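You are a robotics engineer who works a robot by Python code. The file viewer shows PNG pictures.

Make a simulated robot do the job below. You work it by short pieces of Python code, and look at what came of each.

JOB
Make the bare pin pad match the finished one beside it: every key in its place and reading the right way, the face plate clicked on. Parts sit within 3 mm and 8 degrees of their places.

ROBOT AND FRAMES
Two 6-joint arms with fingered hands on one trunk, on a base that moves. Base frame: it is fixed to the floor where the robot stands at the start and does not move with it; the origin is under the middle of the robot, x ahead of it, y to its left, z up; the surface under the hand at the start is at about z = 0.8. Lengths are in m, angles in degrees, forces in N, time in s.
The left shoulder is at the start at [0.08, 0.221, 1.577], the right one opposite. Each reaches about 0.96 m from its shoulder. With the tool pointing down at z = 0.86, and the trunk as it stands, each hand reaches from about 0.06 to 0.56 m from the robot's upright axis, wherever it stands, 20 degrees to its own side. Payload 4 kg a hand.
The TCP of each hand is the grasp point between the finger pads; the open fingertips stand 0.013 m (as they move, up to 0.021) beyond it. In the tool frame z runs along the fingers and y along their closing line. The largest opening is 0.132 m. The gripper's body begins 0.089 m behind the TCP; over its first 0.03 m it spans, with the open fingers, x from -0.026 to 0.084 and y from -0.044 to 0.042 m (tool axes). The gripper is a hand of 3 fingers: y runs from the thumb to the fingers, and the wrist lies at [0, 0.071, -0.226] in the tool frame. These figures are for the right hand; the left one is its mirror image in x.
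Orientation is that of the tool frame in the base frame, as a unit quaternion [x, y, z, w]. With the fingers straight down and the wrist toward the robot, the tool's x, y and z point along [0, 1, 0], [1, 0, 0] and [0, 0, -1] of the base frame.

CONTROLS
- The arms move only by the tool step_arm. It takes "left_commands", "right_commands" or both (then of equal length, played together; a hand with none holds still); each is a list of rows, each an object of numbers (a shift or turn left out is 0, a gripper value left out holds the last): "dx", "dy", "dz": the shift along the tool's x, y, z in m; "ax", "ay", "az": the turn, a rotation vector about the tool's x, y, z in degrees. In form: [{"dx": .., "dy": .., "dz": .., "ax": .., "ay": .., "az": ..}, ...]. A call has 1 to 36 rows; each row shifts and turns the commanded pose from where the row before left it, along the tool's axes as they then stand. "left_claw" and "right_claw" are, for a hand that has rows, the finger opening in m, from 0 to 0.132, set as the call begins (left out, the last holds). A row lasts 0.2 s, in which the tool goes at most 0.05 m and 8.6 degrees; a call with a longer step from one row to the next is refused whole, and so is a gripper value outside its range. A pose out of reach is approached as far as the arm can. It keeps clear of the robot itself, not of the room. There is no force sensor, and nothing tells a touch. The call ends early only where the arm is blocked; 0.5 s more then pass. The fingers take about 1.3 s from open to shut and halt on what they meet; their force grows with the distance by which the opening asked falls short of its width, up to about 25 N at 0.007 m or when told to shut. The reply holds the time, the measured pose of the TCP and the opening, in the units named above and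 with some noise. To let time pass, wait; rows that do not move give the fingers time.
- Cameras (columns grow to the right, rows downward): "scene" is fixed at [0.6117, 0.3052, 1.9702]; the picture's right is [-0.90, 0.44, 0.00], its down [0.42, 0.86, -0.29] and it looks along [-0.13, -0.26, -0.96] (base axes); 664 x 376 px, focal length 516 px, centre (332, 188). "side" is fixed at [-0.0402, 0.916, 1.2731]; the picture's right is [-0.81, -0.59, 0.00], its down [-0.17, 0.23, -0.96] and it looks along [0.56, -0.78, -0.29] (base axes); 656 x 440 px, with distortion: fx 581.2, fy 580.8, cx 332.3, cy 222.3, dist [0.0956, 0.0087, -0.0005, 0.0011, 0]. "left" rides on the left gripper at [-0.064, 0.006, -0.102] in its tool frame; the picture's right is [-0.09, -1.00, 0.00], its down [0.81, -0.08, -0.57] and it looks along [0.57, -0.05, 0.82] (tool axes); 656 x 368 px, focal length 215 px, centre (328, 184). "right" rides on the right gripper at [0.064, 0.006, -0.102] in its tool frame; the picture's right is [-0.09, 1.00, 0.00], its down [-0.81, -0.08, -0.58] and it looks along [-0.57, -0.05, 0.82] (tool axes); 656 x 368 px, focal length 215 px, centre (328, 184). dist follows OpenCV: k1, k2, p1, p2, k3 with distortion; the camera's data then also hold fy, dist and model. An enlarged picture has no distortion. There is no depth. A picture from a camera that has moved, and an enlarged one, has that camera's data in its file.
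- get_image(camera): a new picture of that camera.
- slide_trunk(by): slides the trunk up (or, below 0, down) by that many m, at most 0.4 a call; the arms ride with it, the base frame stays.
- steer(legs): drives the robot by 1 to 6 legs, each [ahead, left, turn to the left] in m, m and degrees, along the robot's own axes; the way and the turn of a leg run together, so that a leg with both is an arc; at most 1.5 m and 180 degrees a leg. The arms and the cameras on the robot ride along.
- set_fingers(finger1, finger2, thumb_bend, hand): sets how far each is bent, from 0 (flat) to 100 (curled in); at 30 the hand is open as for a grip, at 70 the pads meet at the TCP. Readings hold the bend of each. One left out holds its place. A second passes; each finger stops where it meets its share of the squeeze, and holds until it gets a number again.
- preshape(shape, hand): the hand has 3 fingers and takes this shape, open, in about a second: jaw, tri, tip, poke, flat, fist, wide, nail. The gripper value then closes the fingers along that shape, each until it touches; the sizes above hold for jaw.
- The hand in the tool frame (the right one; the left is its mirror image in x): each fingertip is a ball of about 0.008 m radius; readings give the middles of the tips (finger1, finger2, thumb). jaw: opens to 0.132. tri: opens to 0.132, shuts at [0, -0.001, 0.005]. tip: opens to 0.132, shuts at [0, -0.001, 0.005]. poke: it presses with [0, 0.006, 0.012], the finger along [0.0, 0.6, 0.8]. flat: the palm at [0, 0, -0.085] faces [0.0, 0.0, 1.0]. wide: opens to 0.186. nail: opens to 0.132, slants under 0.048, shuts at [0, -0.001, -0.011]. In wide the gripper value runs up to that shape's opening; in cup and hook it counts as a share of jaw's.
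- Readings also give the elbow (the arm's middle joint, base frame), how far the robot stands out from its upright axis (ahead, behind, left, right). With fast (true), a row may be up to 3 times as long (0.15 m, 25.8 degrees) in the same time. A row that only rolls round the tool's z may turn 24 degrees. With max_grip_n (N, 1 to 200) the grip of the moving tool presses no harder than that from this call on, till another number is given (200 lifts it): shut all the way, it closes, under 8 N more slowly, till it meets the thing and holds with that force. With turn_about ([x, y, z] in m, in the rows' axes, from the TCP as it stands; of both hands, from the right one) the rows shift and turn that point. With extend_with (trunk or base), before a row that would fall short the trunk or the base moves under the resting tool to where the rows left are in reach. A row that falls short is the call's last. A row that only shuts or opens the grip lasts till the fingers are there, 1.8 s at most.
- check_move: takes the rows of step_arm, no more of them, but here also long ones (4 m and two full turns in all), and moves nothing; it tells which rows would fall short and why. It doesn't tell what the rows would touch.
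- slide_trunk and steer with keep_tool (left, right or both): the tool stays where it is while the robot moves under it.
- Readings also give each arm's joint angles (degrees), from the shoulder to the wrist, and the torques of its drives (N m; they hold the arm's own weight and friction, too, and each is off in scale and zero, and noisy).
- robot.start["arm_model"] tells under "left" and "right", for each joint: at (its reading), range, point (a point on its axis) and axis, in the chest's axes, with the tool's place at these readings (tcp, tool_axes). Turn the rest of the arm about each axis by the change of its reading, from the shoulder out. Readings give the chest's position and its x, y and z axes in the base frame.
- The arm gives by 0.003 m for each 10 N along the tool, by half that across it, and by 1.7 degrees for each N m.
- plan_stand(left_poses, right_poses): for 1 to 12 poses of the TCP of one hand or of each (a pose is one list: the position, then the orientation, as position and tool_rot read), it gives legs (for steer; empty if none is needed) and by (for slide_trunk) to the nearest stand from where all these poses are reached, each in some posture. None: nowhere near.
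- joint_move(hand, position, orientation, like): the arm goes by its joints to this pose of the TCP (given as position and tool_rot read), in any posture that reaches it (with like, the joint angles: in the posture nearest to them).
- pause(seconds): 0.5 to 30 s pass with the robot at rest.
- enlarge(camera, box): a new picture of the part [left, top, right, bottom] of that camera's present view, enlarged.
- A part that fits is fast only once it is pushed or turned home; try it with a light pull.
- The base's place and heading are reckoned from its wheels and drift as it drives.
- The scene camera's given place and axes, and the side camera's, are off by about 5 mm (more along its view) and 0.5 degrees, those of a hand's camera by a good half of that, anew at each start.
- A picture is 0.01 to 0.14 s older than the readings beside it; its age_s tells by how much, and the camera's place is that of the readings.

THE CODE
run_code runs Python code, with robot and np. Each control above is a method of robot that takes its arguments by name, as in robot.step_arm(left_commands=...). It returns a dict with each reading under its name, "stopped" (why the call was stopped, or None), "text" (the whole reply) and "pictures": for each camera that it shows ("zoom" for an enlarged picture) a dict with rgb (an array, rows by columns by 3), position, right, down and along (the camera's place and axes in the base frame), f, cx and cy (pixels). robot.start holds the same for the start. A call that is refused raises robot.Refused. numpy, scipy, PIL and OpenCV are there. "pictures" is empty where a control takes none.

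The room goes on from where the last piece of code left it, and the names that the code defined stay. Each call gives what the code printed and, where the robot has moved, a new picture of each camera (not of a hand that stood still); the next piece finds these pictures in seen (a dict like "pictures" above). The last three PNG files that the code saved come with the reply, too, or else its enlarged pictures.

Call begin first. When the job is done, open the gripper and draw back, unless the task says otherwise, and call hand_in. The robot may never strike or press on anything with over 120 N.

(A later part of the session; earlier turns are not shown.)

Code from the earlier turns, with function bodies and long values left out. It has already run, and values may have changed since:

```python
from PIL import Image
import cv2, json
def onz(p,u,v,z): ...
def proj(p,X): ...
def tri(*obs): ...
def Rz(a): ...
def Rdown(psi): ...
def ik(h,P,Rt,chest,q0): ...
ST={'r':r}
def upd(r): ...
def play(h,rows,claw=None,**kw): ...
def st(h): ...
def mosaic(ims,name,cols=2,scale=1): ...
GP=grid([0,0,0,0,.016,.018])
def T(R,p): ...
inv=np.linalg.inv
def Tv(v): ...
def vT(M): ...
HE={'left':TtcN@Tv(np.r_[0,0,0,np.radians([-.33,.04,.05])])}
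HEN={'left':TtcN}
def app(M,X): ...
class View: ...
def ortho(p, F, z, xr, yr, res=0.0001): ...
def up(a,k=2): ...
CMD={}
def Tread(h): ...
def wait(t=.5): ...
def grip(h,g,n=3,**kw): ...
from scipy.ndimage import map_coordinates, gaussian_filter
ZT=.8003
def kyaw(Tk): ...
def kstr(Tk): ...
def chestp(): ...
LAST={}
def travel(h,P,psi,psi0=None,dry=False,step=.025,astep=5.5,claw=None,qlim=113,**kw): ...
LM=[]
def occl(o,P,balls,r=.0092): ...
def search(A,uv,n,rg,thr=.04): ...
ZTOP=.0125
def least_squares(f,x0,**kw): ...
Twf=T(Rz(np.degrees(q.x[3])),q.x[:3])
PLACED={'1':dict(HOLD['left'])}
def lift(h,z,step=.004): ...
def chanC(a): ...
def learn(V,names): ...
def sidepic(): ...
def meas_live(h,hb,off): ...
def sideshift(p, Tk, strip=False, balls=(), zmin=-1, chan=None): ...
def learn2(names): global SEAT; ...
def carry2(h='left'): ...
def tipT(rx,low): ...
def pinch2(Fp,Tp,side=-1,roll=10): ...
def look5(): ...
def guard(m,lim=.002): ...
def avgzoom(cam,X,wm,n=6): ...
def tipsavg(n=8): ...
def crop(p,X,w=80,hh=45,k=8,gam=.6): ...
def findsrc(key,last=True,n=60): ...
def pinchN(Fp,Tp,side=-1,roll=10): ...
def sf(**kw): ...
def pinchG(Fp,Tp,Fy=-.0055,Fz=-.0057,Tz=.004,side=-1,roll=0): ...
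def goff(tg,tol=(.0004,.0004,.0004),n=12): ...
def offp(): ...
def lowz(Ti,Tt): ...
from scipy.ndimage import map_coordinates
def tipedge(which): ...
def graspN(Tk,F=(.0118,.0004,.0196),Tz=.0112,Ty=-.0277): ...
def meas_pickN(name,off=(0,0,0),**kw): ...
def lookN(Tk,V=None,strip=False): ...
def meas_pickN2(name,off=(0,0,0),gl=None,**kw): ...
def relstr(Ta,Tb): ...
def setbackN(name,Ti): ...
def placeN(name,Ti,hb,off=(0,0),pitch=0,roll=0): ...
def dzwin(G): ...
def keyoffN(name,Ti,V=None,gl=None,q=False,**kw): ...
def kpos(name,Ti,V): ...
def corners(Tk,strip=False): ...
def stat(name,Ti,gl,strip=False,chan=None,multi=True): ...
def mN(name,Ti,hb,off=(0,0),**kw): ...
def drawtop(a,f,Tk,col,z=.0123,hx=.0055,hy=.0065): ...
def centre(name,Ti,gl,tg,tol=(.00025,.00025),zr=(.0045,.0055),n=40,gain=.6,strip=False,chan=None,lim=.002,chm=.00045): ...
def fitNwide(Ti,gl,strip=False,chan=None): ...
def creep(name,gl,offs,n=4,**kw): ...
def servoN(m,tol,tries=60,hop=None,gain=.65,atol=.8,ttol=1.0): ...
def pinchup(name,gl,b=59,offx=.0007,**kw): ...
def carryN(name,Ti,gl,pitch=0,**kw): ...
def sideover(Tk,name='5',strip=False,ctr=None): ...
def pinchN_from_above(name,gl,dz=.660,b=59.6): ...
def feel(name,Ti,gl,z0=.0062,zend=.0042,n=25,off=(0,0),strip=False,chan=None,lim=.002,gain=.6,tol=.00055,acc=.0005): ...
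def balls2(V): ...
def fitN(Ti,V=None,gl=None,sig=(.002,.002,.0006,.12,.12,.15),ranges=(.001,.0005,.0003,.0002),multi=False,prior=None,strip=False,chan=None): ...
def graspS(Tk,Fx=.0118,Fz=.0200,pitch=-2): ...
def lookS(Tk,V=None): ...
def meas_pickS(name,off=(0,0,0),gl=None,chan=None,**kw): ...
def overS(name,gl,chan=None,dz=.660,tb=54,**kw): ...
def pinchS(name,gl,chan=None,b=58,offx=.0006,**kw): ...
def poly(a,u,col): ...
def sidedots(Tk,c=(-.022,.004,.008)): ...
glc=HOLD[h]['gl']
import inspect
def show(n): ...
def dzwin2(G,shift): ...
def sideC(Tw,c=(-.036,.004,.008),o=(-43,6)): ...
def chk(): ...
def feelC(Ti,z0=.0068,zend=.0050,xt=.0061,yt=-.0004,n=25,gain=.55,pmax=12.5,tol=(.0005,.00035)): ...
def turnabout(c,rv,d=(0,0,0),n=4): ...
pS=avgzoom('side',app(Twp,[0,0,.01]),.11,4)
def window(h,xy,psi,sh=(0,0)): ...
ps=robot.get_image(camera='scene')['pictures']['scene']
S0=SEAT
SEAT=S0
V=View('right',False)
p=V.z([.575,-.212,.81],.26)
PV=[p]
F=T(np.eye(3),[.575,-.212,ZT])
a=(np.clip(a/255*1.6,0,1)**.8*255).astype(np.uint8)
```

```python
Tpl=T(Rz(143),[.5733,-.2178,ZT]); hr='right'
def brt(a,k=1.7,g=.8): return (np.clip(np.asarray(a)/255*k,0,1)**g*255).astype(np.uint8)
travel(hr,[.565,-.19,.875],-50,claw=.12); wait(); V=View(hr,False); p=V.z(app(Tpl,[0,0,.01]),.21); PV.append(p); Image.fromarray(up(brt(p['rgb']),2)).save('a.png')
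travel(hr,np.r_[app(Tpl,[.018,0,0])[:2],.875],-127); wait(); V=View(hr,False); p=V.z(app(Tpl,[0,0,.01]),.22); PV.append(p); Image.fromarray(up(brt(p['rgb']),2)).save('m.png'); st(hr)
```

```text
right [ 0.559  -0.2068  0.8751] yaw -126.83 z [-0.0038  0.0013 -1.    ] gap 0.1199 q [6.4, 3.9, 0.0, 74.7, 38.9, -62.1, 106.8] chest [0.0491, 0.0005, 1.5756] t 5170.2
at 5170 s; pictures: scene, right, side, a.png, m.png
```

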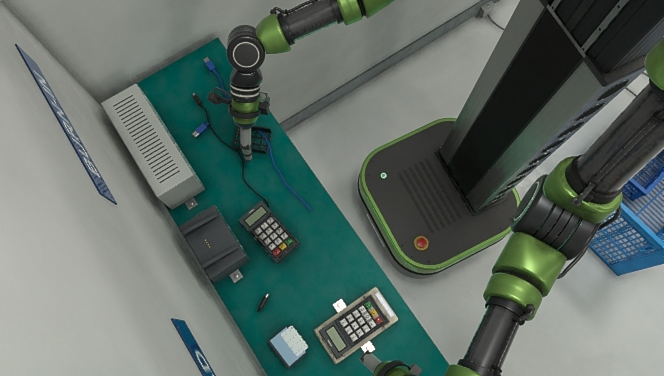

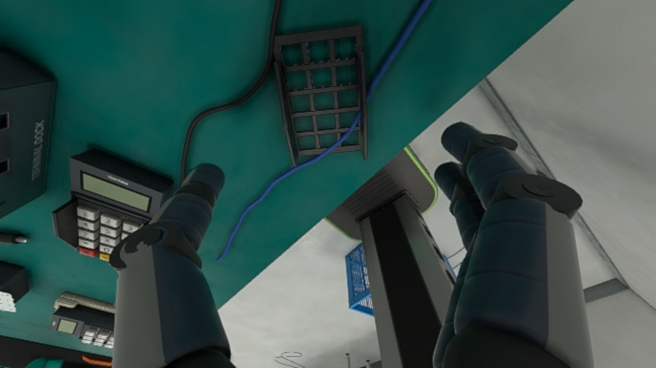

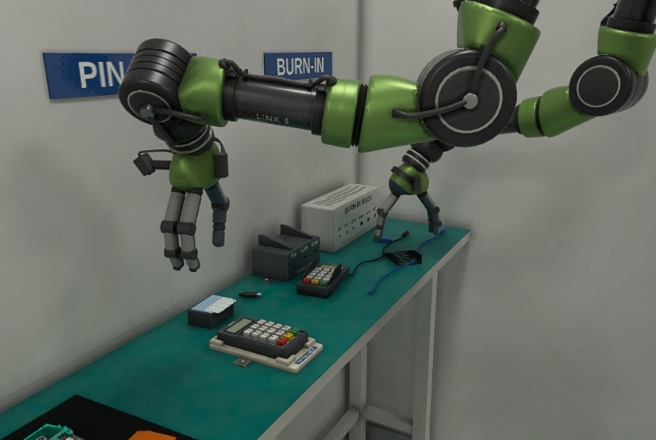

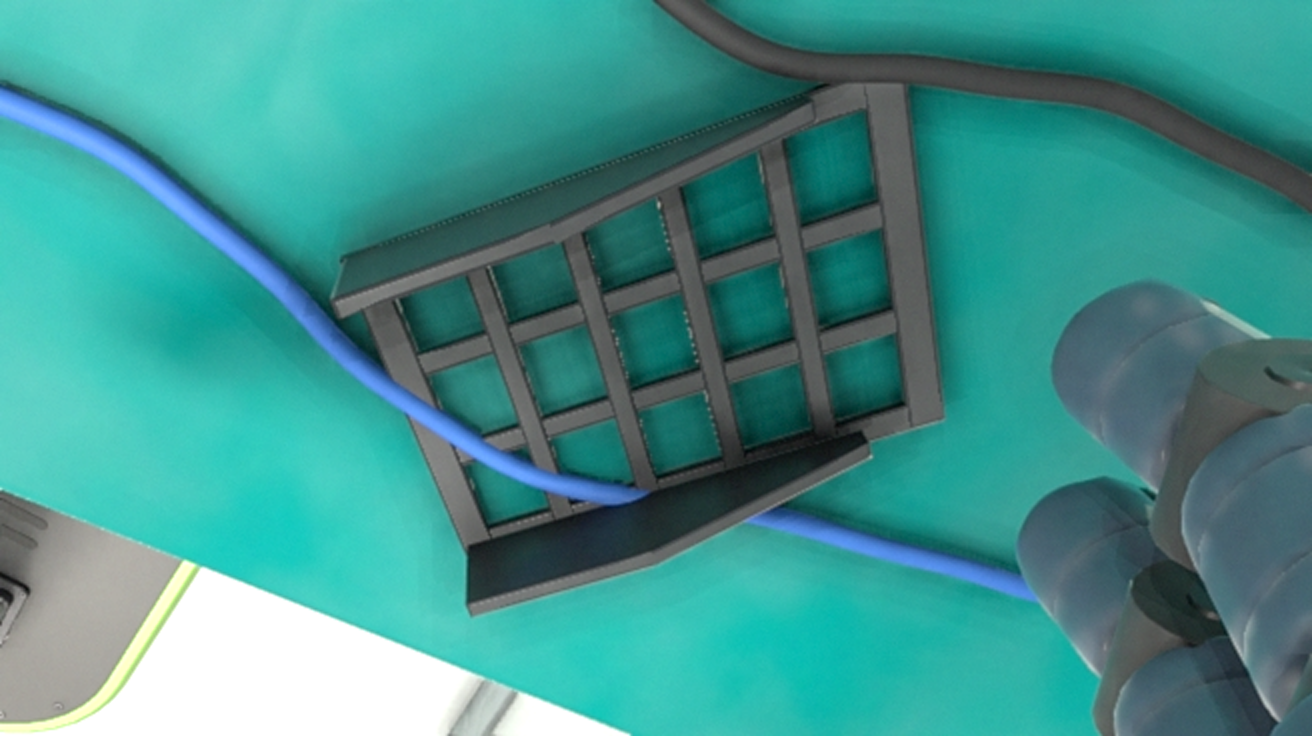

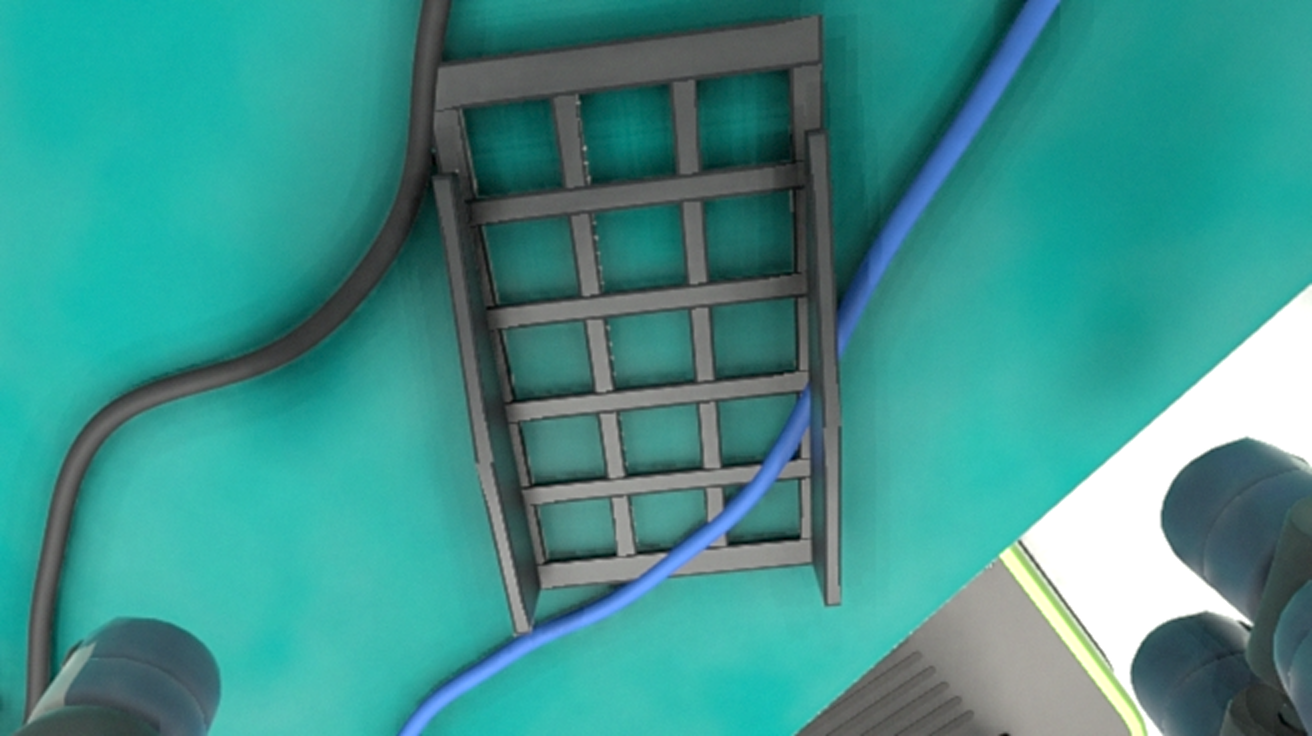

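```python
FE={'-y tall out':((332,299),(516,633)),'-y tall in':((338,317),(533,631)),'+y tall out':((470,615),(841,604)),'+y tall in':((467,601),(825,605)),'-y knee':((552,228),(477,465)),'+y knee':((657,563),(841,426)),'-y low':((812,102),(433,177)),'+y low':((870,455),(827,131)),'corner +y':((944,419),(822,15)),'corner -y':((906,85),(438,66)),'open +y':((905,404),(790,70)),'open -y':((866,109),(465,108)),'open tall -y':((394,298),(546,563))}
for k,(a,b) in FE.items():
    X,e=tri((PV[1],a[0]/2,a[1]/2),(PV[2],b[0]/2,b[1]/2)); print(k,np.round(app(inv(Tpl),X)*1000,1),e)
ims=[brt(ortho(p,Tpl,.002,(-.05,.05),(-.036,.036),res=1.2e-4)) for p in PV]; mosaic(ims,'m.png',cols=3)
show('fitkey')
```

```text
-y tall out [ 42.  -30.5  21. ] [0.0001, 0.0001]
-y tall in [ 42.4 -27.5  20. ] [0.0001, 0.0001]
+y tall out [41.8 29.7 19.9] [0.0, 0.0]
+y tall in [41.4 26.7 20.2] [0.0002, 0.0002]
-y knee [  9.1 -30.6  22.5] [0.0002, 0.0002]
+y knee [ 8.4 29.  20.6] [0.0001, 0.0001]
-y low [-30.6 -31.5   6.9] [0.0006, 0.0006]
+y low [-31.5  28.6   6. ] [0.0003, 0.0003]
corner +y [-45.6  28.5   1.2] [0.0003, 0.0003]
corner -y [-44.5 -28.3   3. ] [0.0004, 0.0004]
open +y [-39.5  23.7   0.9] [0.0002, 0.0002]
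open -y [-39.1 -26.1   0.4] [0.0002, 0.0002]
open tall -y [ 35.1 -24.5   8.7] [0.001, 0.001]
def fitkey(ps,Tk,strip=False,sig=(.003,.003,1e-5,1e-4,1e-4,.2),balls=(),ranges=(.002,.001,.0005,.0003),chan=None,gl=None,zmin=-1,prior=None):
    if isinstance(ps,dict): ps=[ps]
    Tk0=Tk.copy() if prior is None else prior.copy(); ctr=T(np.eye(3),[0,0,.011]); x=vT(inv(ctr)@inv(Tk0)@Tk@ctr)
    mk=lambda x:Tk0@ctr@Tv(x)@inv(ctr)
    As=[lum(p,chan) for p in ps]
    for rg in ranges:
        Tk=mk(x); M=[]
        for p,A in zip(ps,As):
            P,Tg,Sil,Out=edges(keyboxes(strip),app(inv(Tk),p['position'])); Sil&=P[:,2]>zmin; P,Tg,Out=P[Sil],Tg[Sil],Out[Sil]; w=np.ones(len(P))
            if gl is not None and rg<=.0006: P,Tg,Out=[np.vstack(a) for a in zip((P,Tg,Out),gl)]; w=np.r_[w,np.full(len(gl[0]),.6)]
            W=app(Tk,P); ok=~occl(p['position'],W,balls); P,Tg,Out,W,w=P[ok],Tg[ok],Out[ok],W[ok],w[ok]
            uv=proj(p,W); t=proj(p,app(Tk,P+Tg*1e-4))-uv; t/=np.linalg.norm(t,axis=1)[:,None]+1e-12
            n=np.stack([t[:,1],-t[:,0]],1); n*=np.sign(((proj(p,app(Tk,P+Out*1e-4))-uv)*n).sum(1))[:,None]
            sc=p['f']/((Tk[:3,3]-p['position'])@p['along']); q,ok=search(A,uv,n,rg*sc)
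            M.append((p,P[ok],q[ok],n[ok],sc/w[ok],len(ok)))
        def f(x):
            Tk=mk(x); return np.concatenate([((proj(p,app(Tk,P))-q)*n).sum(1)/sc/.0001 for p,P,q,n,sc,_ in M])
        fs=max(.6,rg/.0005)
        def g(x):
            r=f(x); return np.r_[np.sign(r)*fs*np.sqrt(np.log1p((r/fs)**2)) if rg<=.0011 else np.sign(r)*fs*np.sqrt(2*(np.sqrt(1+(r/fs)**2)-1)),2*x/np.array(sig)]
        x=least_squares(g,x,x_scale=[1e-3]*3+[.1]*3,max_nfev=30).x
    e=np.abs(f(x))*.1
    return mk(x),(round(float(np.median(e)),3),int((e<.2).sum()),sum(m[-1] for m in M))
at 5170 s; pictures: m.png
```

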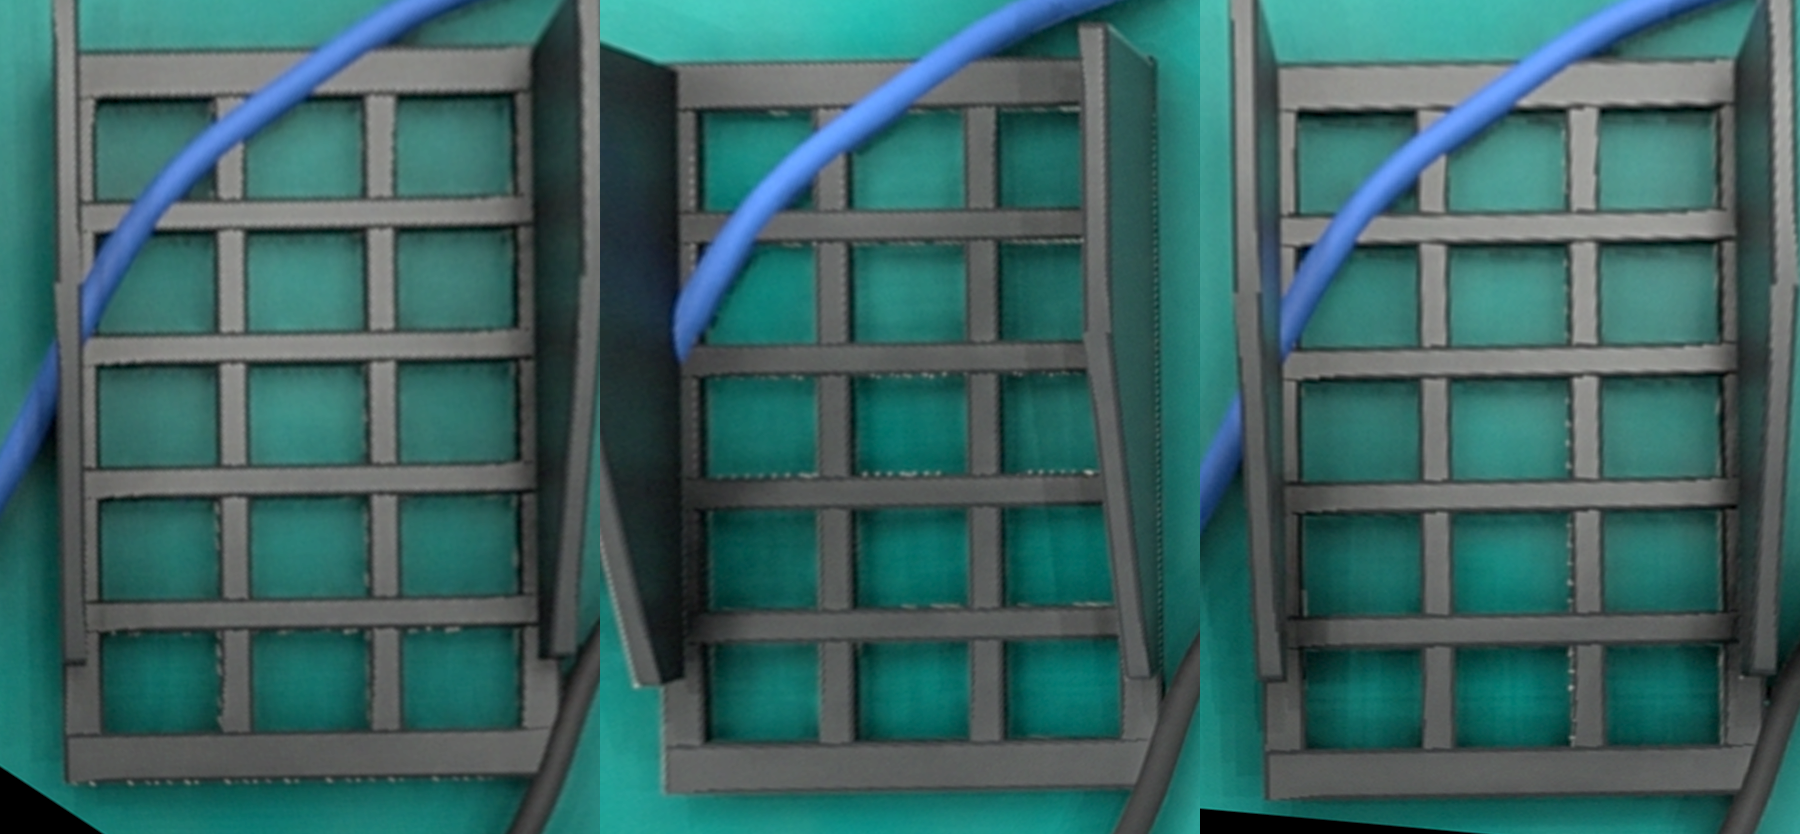

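```python
Tpl=Tpl@T(Rz(1),[-.001,-.0015,0])
lift(hr,.91,step=.01); FV=[]
travel(hr,[.585,.06,.91],-120,claw=.12); wait(); V=View(hr,False); p=V.z(app(Twf,[0,0,.01]),.2); FV.append(p); Image.fromarray(up(brt(p['rgb']),2)).save('a.png'); st(hr)
travel(hr,[.61,.0,.91],-170); wait(); V=View(hr,False); p=V.z(app(Twf,[0,0,.01]),.2); FV.append(p); Image.fromarray(up(brt(p['rgb']),2)).save('m.png'); st(hr)
pS=avgzoom('side',app(Twf,[0,0,.01]),.11,5); FS=pS; Image.fromarray(up(brt(pS['rgb']),2)).save('b.png')
```

```text
right [0.5825 0.0603 0.9053] yaw -120.13 z [ 0.0009 -0.0044 -1.    ] gap 0.1199 q [-27.7, 16.3, 0.0, 64.2, 26.9, -48.4, 135.4] chest [0.0492, 0.0018, 1.5749] t 5174.9
Traceback (most recent call last):
  File "code306", line 4, in <module>
    travel(hr,[.61,.0,.91],-170); wait(); V=View(hr,False); p=V.z(app(Twf,[0,0,.01]),.2); FV.append(p); Image.fromarray(up(brt(p['rgb']),2)).save('m.png'); st(hr)
    ~~~~~~^^^^^^^^^^^^^^^^^^^^^^
  File "code34", line 18, in travel
    if tl[-1]>2.5 or tl[0]>2.5: raise Exception('ends need lean %s'%tl)
                                ^^^^^^^^^^^^^^^^^^^^^^^^^^^^^^^^^^^^^^^
Exception: ends need lean [ 5.  9. 13. 17. 21. 25. 29. 33. 29. 25. 21.]
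at 5175 s; pictures: scene, right, side, a.png
```

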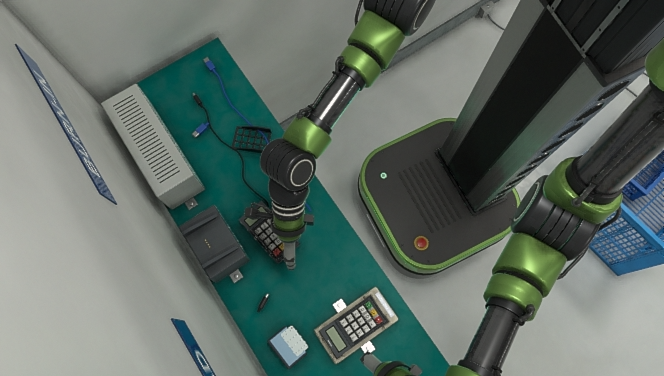

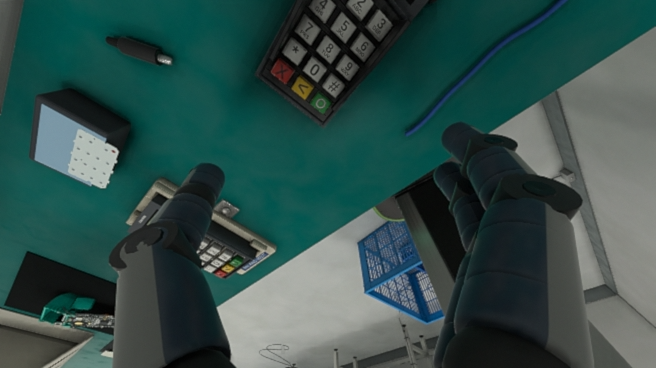

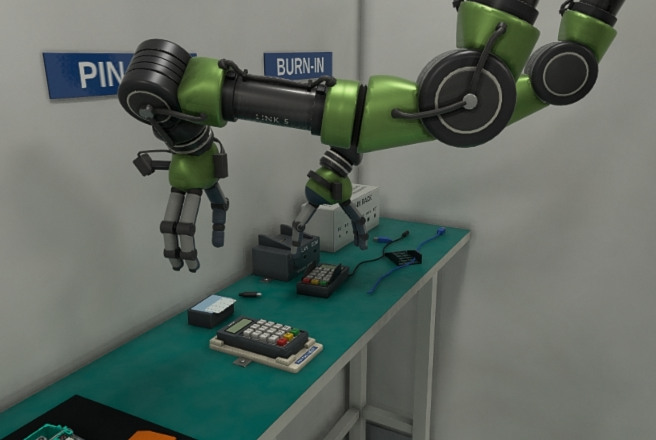

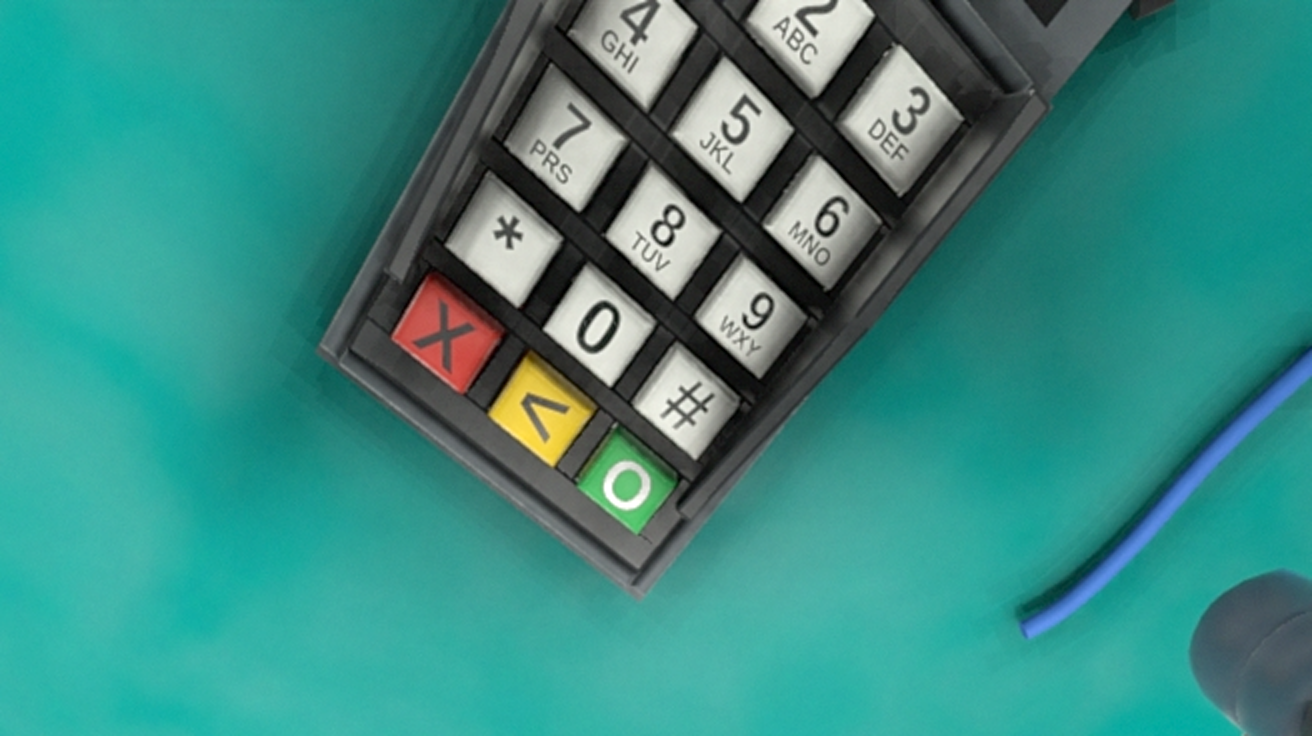

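```python
travel(hr,[.575,.02,.90],-80); wait(); V=View(hr,False); p=V.z(app(Twf,[0,0,.01]),.2); FV.append(p); Image.fromarray(up(brt(p['rgb']),2)).save('a.png'); st(hr)
travel(hr,[.575,-.05,.91],-70); wait(); V=View(hr,False); p=V.z(app(Twf,[0,0,.01]),.2); FV.append(p); Image.fromarray(up(brt(p['rgb']),2)).save('m.png'); st(hr)
pS=avgzoom('side',app(Twf,[0,0,.01]),.11,5); FS=pS; Image.fromarray(up(brt(pS['rgb']),2)).save('b.png')
```

```text
right [0.5747 0.0175 0.9006] yaw -80.02 z [ 0.  0. -1.] gap 0.1199 q [-20.1, 19.8, 0.0, 58.1, 41.1, -74.1, 89.7] chest [0.0493, 0.0015, 1.5749] t 5178.4
right [ 0.5737 -0.0509  0.9103] yaw -70.08 z [ 0.0036  0.0027 -1.    ] gap 0.1199 q [-12.3, 17.6, 0.0, 63.0, 39.8, -87.4, 77.9] chest [0.0499, 0.0015, 1.5756] t 5180.1
at 5180 s; pictures: scene, right, side, a.png, m.png, b.png
```

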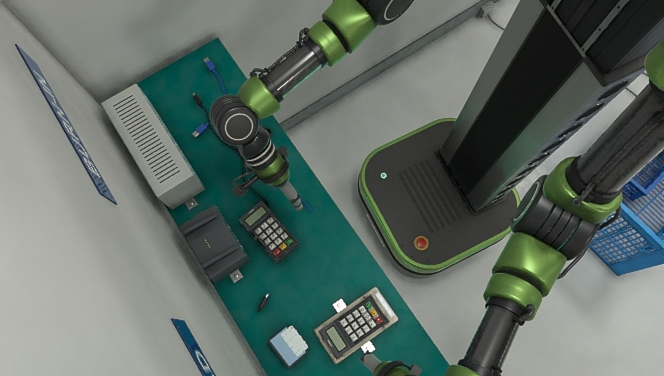

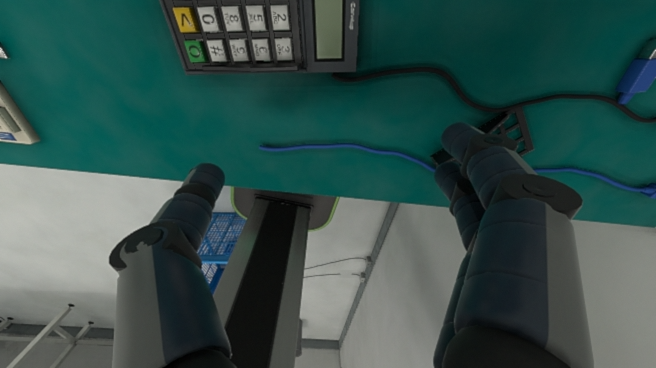

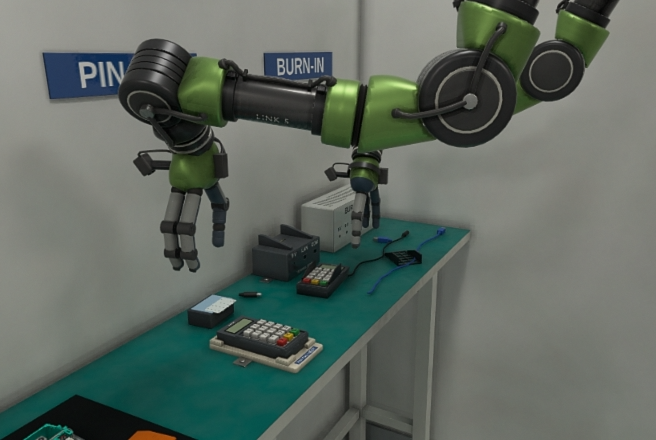

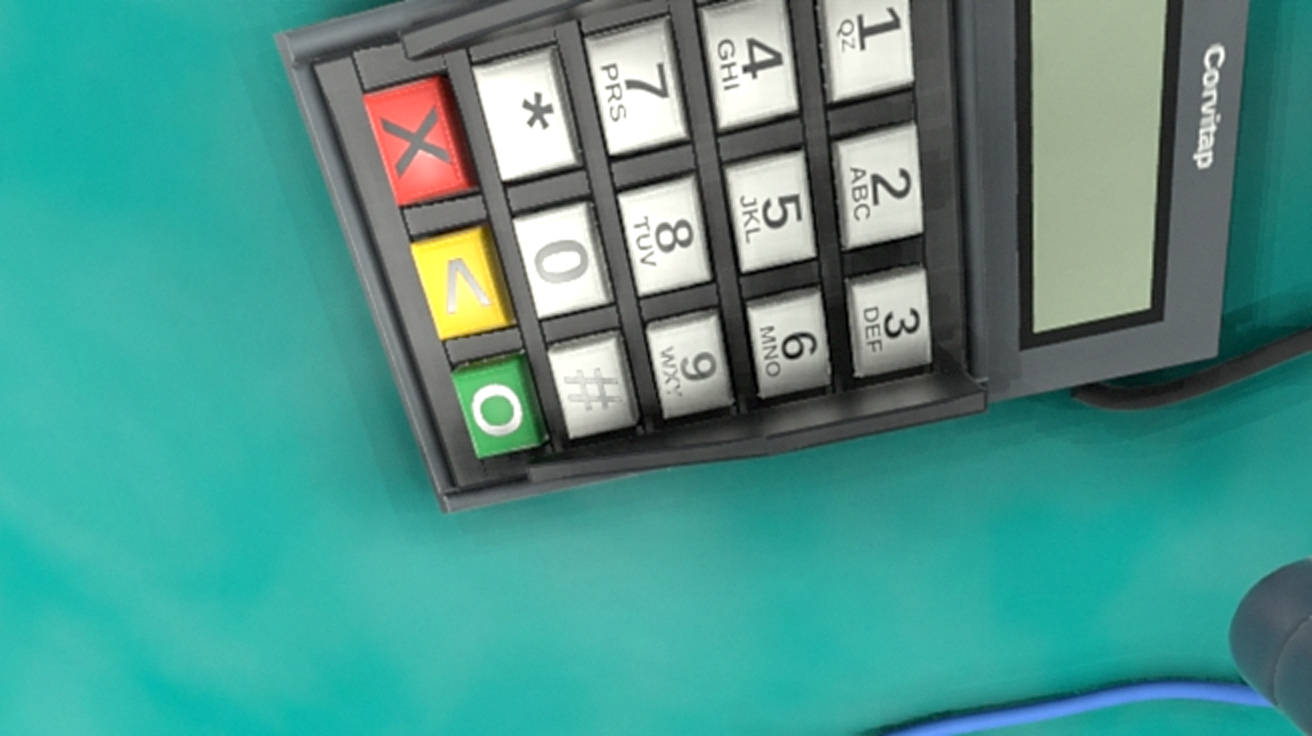

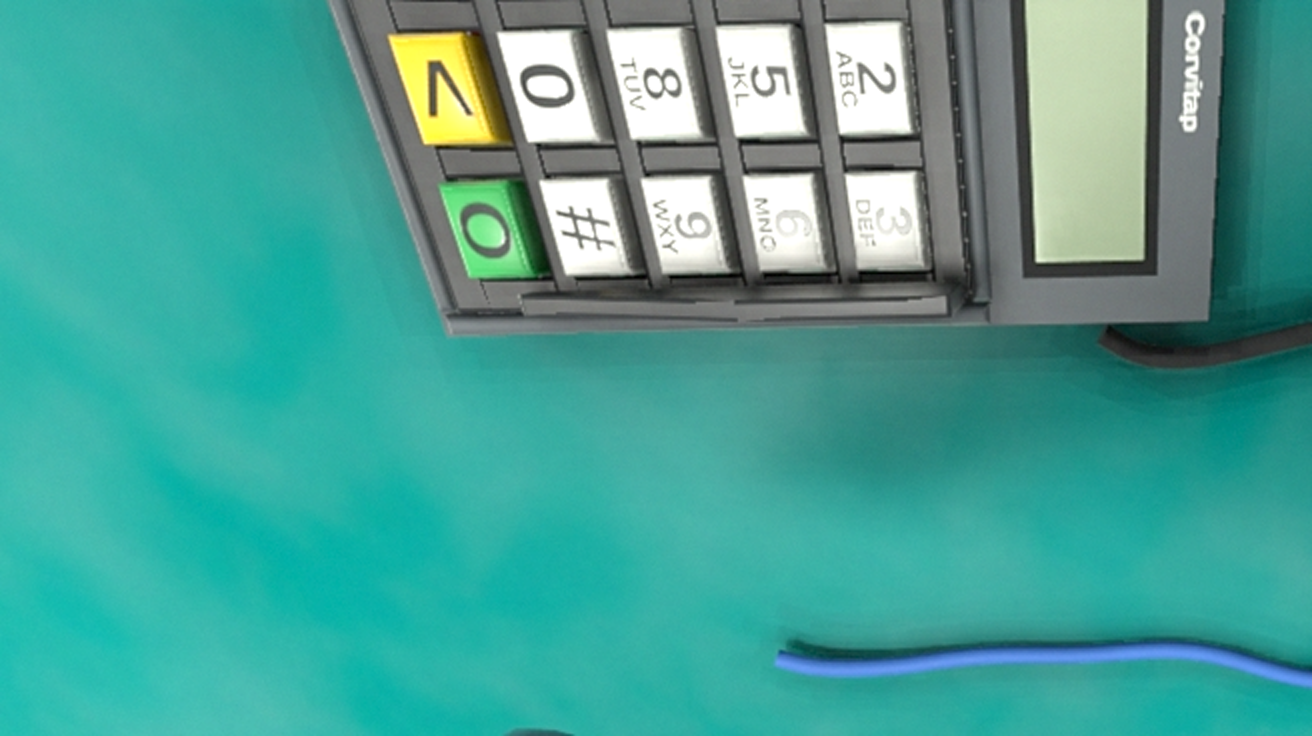

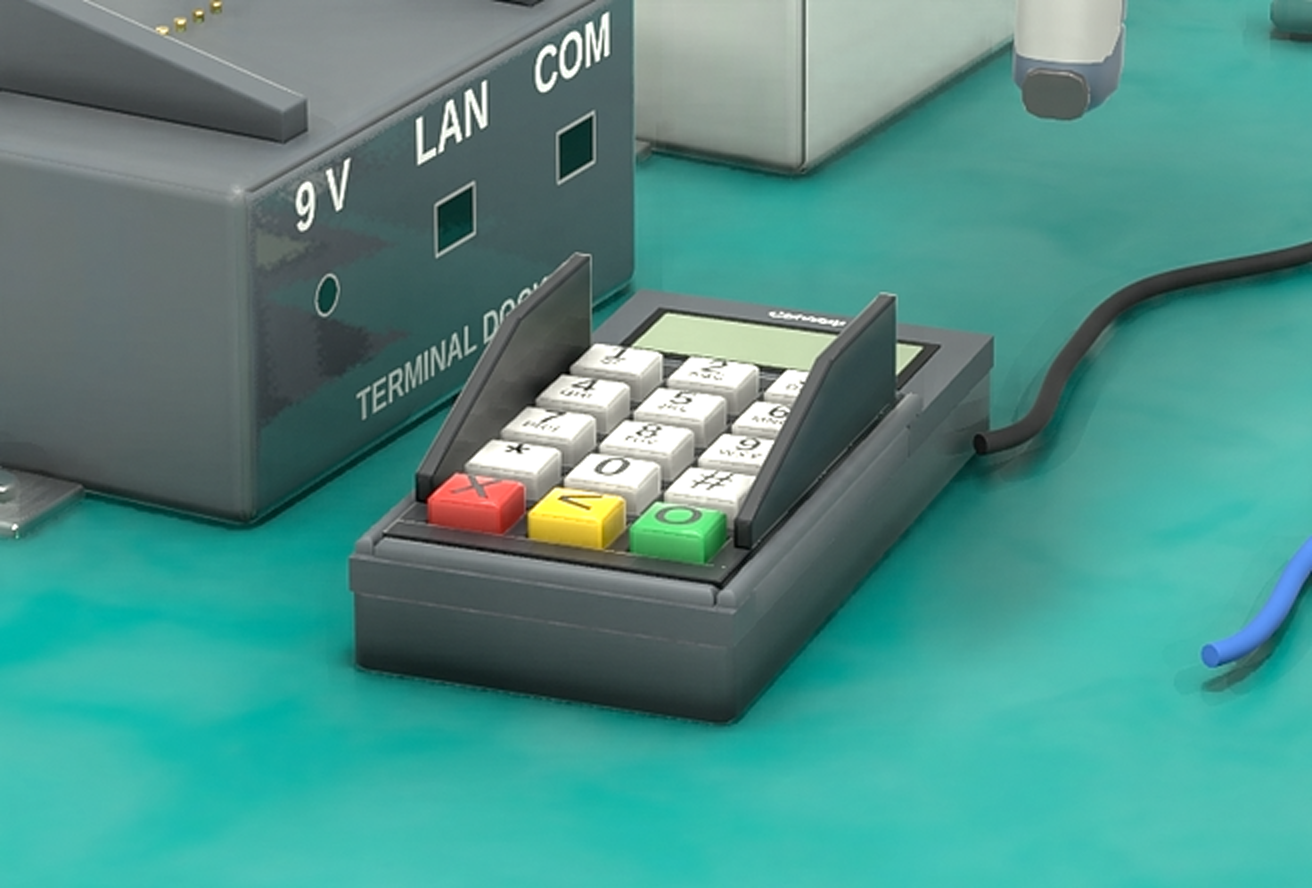

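```python
for n in ['search','lum','occl','tipballs','patch','feat']: show(n)
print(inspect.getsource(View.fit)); print(chanC); print([(L.get('key'),np.round(L['c']*1000,1).tolist()) for L in LM])
```

```text
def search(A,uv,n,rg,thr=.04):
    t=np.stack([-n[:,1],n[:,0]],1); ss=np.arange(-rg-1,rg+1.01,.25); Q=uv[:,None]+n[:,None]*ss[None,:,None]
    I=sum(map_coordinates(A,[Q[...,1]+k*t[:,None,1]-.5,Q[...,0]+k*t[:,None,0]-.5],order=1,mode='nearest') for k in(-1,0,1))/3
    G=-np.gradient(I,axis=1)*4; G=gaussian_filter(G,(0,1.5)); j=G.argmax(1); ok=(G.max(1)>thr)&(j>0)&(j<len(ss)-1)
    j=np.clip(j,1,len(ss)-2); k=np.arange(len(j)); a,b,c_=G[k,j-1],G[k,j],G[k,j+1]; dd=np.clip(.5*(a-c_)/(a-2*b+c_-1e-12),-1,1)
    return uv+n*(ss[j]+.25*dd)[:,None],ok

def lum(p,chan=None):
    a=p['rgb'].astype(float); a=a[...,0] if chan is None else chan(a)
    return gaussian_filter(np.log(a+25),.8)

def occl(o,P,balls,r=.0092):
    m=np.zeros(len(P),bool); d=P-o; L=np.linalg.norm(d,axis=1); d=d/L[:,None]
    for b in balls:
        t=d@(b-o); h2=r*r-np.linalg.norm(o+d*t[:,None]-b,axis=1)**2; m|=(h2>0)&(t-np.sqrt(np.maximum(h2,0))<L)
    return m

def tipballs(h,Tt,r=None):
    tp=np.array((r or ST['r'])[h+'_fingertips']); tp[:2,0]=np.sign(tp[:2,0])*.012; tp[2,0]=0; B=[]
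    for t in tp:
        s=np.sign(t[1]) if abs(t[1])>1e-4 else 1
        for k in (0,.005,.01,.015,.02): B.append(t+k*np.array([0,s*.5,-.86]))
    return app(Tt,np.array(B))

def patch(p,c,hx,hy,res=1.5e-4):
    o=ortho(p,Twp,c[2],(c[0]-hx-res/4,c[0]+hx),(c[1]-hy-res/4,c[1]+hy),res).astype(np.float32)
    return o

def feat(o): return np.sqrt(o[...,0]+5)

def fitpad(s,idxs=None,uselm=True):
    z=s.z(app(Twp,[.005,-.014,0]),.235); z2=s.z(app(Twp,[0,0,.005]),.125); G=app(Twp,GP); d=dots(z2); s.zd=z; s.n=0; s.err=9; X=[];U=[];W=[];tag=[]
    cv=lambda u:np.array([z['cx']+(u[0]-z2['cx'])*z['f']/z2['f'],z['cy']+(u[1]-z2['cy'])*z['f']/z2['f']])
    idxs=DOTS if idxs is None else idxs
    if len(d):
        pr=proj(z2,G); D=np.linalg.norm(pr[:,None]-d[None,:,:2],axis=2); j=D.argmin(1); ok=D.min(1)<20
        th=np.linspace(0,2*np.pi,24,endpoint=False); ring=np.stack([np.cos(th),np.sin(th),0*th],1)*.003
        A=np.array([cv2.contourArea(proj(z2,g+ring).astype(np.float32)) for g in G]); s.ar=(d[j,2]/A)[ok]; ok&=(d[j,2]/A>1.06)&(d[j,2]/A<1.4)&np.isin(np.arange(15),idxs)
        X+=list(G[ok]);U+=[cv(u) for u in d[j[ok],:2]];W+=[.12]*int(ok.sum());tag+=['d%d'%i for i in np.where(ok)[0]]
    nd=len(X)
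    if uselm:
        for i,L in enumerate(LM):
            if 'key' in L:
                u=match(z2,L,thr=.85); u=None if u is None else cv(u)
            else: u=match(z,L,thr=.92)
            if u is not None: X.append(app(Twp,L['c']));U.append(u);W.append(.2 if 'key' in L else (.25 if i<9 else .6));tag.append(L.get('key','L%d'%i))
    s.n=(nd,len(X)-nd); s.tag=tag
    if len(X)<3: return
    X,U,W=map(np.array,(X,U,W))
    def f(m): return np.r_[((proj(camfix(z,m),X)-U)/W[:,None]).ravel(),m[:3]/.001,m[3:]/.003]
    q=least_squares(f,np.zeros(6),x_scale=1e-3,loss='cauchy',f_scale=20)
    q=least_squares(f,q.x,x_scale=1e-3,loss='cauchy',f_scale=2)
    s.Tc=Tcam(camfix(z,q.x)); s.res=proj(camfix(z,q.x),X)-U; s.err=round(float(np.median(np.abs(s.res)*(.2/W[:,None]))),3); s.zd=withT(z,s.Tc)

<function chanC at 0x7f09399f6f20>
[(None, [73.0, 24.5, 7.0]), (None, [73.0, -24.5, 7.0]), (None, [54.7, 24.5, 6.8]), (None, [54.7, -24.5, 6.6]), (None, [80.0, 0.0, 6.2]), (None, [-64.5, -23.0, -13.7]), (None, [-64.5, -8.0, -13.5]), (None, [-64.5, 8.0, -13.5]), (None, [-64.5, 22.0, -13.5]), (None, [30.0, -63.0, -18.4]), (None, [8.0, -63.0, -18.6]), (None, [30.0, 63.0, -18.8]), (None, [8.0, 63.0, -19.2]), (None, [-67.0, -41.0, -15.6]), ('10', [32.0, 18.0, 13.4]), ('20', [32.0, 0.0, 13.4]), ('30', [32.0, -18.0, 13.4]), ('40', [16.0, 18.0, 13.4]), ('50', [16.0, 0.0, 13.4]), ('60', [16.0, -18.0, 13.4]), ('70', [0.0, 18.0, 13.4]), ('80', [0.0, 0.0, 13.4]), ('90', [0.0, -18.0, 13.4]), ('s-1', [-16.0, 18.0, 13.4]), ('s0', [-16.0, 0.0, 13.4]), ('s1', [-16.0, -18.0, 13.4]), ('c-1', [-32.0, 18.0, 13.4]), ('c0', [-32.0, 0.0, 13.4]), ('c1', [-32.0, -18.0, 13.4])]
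at 5180 s; pictures: none, as the robot has not moved
```

```python
PM=dict(ax=.0061,ay=.0071,t=.0023,hx=.044,hy=.0295,H=.0205,xk=.009,xl=-.0305,hl=.0065,wi=.0268)
def plate_edges(o,M=None):
    M=M or PM; P=[];N=[];tag=[]
    def add(pts,n,z0,z1,tg):
        n=np.array(n,float)
        for q in pts:
            q=np.array(q,float); z=z0 if (o[:2]-q)@n[:2]>0 else z1; P.append([*q,z]); N.append(n); tag.append(tg)
    s=np.linspace(-.0042,.0042,4)
    for g in GP:
        for a in(-1,1):
            add([(g[0]+a*M['ax'],g[1]+u*1.15) for u in s],(-a,0,0),0,M['t'],0); add([(g[0]+u,g[1]+a*M['ay']) for u in s],(0,-a,0),0,M['t'],1)
    for a in(-1,1):
        add([(a*M['hx'],u) for u in np.linspace(-.025,.025,14)],(a,0,0),0,M['t'],2)
        add([(u,a*M['hy']) for u in np.linspace(-.042,-.034,4)],(0,a,0),0,M['t'],3)
        for u in np.linspace(.012,.042,10): add([(u,a*M['hy'])],(0,a,0),0,M['H'],4)
    return np.array(P),np.array(N),np.array(tag)
def wallh(x,M): return np.where(x<M['xl'],0,np.where(x>M['hx'],0,np.minimum(M['H'],M['hl']+(x-M['xl'])*(M['H']-M['hl'])/(M['xk']-M['xl']))))
def plate_vis(o,P,tag,M=None):
    M=M or PM; ok=np.ones(len(P),bool); d=o-P
    for y in(M['wi']-.0006,M['hy']+.0006,-M['wi']+.0006,-M['hy']-.0006):
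        t=(y-P[:,1])/np.where(abs(d[:,1])<1e-9,1e-9,d[:,1]); Q=P+d*t[:,None]; ok&=~((t>0)&(Q[:,2]<wallh(Q[:,0],M)+.001)&(wallh(Q[:,0],M)>0)&~((tag==4)&(P[:,1]*y>0)))
    return ok
def chromaA(p):
    a=gaussian_filter(p['rgb'].astype(float),(.8,.8,0)); return -(a[...,1]-a[...,0])/(a[...,1]+a[...,0]+20)*2,a
def fitplate(ps,T0,sig=(.005,.005,.001,.01,.01,.2),balls=(),ranges=(.002,.001,.0005,.0004),free=(),prior=None):
    if isinstance(ps,dict): ps=[ps]
    Tp=T0.copy() if prior is None else prior.copy(); x=np.r_[vT(inv(Tp)@T0),np.zeros(len(free))]; As=[chromaA(p) for p in ps]
    def mod(x):
        M=dict(PM)
        for k,v in zip(free,x[6:]): M[k]+=v
        return Tp@Tv(x[:6]),M
    for rg in ranges:
        Tk,M=mod(x); D=[]
        for p,(A,rgb) in zip(ps,As):
            o=app(inv(Tk),p['position']); P,N,tag=plate_edges(o,M); W=app(Tk,P); ok=plate_vis(o,P,tag,M)&~occl(p['position'],W,balls,.0105)
            uv=proj(p,W); Tg=np.cross(N,[0,0,1.]); t=proj(p,app(Tk,P+Tg*1e-4))-uv; t/=np.linalg.norm(t,axis=1)[:,None]; n=np.stack([t[:,1],-t[:,0]],1); n*=np.sign(((proj(p,app(Tk,P+N*1e-4))-uv)*n).sum(1))[:,None]
            H_,W_=A.shape; ok&=(uv[:,0]>6)&(uv[:,0]<W_-6)&(uv[:,1]>6)&(uv[:,1]<H_-6)
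            sc=p['f']/((Tk[:3,3]-p['position'])@p['along']); q,o2=search(A,uv,n,rg*sc,thr=.05)
            for sg in(-1,1):
                u2=q+sg*n*sc*.001; c=np.stack([map_coordinates(rgb[...,k],[u2[:,1]-.5,u2[:,0]-.5],order=1,mode='nearest') for k in range(3)],1); ok&=c[:,2]<1.15*c[:,1]+6
            D.append((p,o,ok&o2,q,n,sc,ok.sum()))
        cache=[plate_edges(d[1],M)[0] for d in D]
        def f(x):
            Tk,M=mod(x); return np.concatenate([((proj(p,app(Tk,(plate_edges(o,M)[0] if free else c)[ok]))-q[ok])*n[ok]).sum(1)/sc/.0001 for (p,o,ok,q,n,sc,_),c in zip(D,cache)])
        fs=max(1.,rg/.0004)
        def g(x):
            r=f(x); return np.r_[np.sign(r)*fs*np.sqrt(np.log1p((r/fs)**2)),2*x[:6]/np.array(sig),x[6:]/.002]
        x=least_squares(g,x,x_scale=[1e-3]*3+[.1]*3+[1e-3]*len(free),max_nfev=25).x
    e=np.abs(f(x))*.1; Tk,M=mod(x); LAST['PM']=M
    return Tk,(round(float(np.median(e)),3),int((e<.25).sum()),int(sum(d[-1] for d in D)))
def drawplate(p,Tk,k=2,br=True):
    a=up(brt(p['rgb']) if br else p['rgb'].astype(np.uint8),k).copy(); o=app(inv(Tk),p['position']); P,N,tag=plate_edges(o); ok=plate_vis(o,P,tag)
    for u in proj(p,app(Tk,P[ok]))*k: cv2.circle(a,(int(round(u[0]-.5)),int(round(u[1]-.5))),1,(255,0,0),-1)
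    return a
for p in PV:
    Tk,e=fitplate(p,Tpl,sig=(.005,.005,.003,.02,.02,.2)); Tk,e=fitplate(p,Tk,sig=(.005,.005,.003,.02,.02,.2),free=('ax','ay','t','hx','hy','H'),ranges=(.0007,.0005)); print(kstr(Tk),e,{k:round(v*1000,2) for k,v in LAST['PM'].items()})
Image.fromarray(drawplate(p,Tk)).save('a.png')
```

```text
[ 573.53 -216.87  802.51] yaw 143.7 tilt [-0.7 -0.1] (0.054, 245, 278) {'ax': np.float64(6.02), 'ay': np.float64(7.1), 't': np.float64(-0.66), 'hx': np.float64(44.23), 'hy': np.float64(29.74), 'H': np.float64(19.62), 'xk': 9.0, 'xl': -30.5, 'hl': 6.5, 'wi': 26.8}
[ 574.39 -218.21  800.23] yaw 143.8 tilt [0.4 0.7] (0.066, 206, 249) {'ax': np.float64(5.87), 'ay': np.float64(7.01), 't': np.float64(1.21), 'hx': np.float64(44.2), 'hy': np.float64(30.02), 'H': np.float64(20.52), 'xk': 9.0, 'xl': -30.5, 'hl': 6.5, 'wi': 26.8}
[ 575.29 -217.81  803.34] yaw 143.7 tilt [0.2 0.1] (0.071, 230, 276) {'ax': np.float64(5.91), 'ay': np.float64(7.1), 't': np.float64(-1.08), 'hx': np.float64(44.13), 'hy': np.float64(30.13), 'H': np.float64(17.06), 'xk': 9.0, 'xl': -30.5, 'hl': 6.5, 'wi': 26.8}
at 5180 s; pictures: a.png
```

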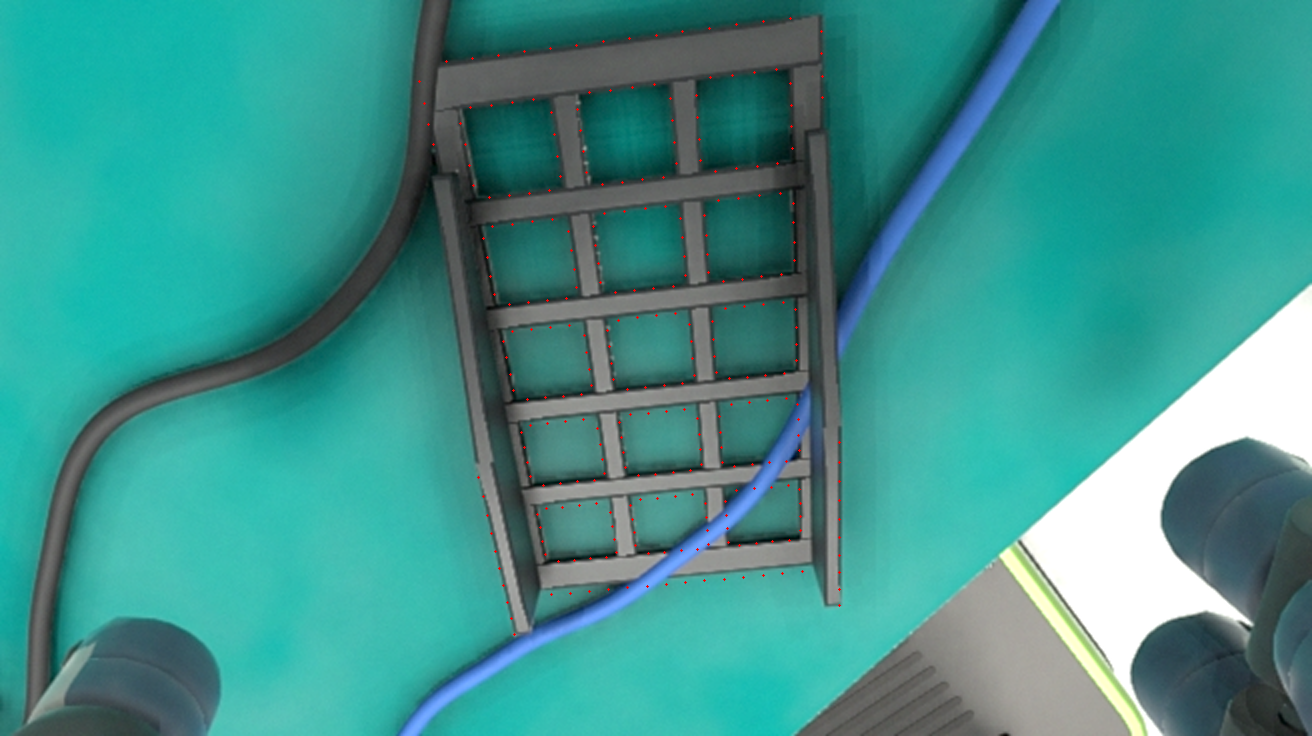

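```python
_pe=plate_edges
def plate_edges(o,M=None):
    M=M or PM; P,N,tag=_pe(o,M); P[tag<4,2]=M['t']; k=~((tag==4)&(P[:,2]<.001)); return P[k],N[k],tag[k]
for p in PV:
    Tk,e=fitplate(p,Tpl,sig=(.005,.005,.003,.02,.02,.2)); Tk,e=fitplate(p,Tk,sig=(.005,.005,.003,.02,.02,.2),free=('ax','ay','hx','hy','H'),ranges=(.0007,.0005)); print(kstr(Tk),e,{k:float(round(v*1000,2)) for k,v in LAST['PM'].items()})
Tpl=Tk.copy(); PM.update(ax=.00605,ay=.0071,hx=.0441,hy=.0297)
play(hr,[{}],None,max_grip_n=200); upd(robot.preshape(shape='jaw',hand=hr))
for g in (.06,.08): grip(hr,g,6); wait(); print(g,ST['r']['right_fingertips'],ST['r']['right_bend'])
travel(hr,np.r_[app(Tpl,[.024,0,0])[:2],.88],kyaw(Tpl)+90-360,claw=.085); wait(); st(hr); print(ST['r']['right_fingertips'])
```

```text
[ 573.58 -216.89  800.03] yaw 143.7 tilt [-0.7  0. ] (0.057, 241, 277) {'ax': 6.1, 'ay': 7.15, 't': 2.3, 'hx': 44.17, 'hy': 29.73, 'H': 22.19, 'xk': 9.0, 'xl': -30.5, 'hl': 6.5, 'wi': 26.8}
[ 574.37 -218.24  798.5 ] yaw 143.8 tilt [0.1 0.5] (0.069, 192, 240) {'ax': 5.8, 'ay': 6.75, 't': 2.3, 'hx': 44.37, 'hy': 30.47, 'H': 21.48, 'xk': 9.0, 'xl': -30.5, 'hl': 6.5, 'wi': 26.8}
[ 575.25 -217.79  800.42] yaw 143.8 tilt [-0.   0.2] (0.087, 218, 277) {'ax': 6.06, 'ay': 7.14, 't': 2.3, 'hx': 44.14, 'hy': 30.07, 'H': 20.36, 'xk': 9.0, 'xl': -30.5, 'hl': 6.5, 'wi': 26.8}
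0.06 [[0.012, 0.0375, 0.0051], [-0.0121, 0.0376, 0.0055], [-0.0002, -0.0392, 0.0047]] [52.0, 52.0, 52.0]
0.08 [[0.0117, 0.0473, 0.0054], [-0.0121, 0.0484, 0.0048], [0.0002, -0.0481, 0.0047]] [46.0, 46.0, 46.0]
right [ 0.5587 -0.2051  0.8819] yaw -126.36 z [ 0.0013 -0.0025 -1.    ] gap 0.0841 q [6.0, 3.5, 0.0, 76.6, 38.5, -63.1, 107.4] chest [0.0486, 0.0006, 1.5759] t 5189.9
[[0.0112, 0.0498, 0.005], [-0.0123, 0.05, 0.0049], [-0.0001, -0.0518, 0.0039]]
at 5190 s; pictures: scene, right, side
```

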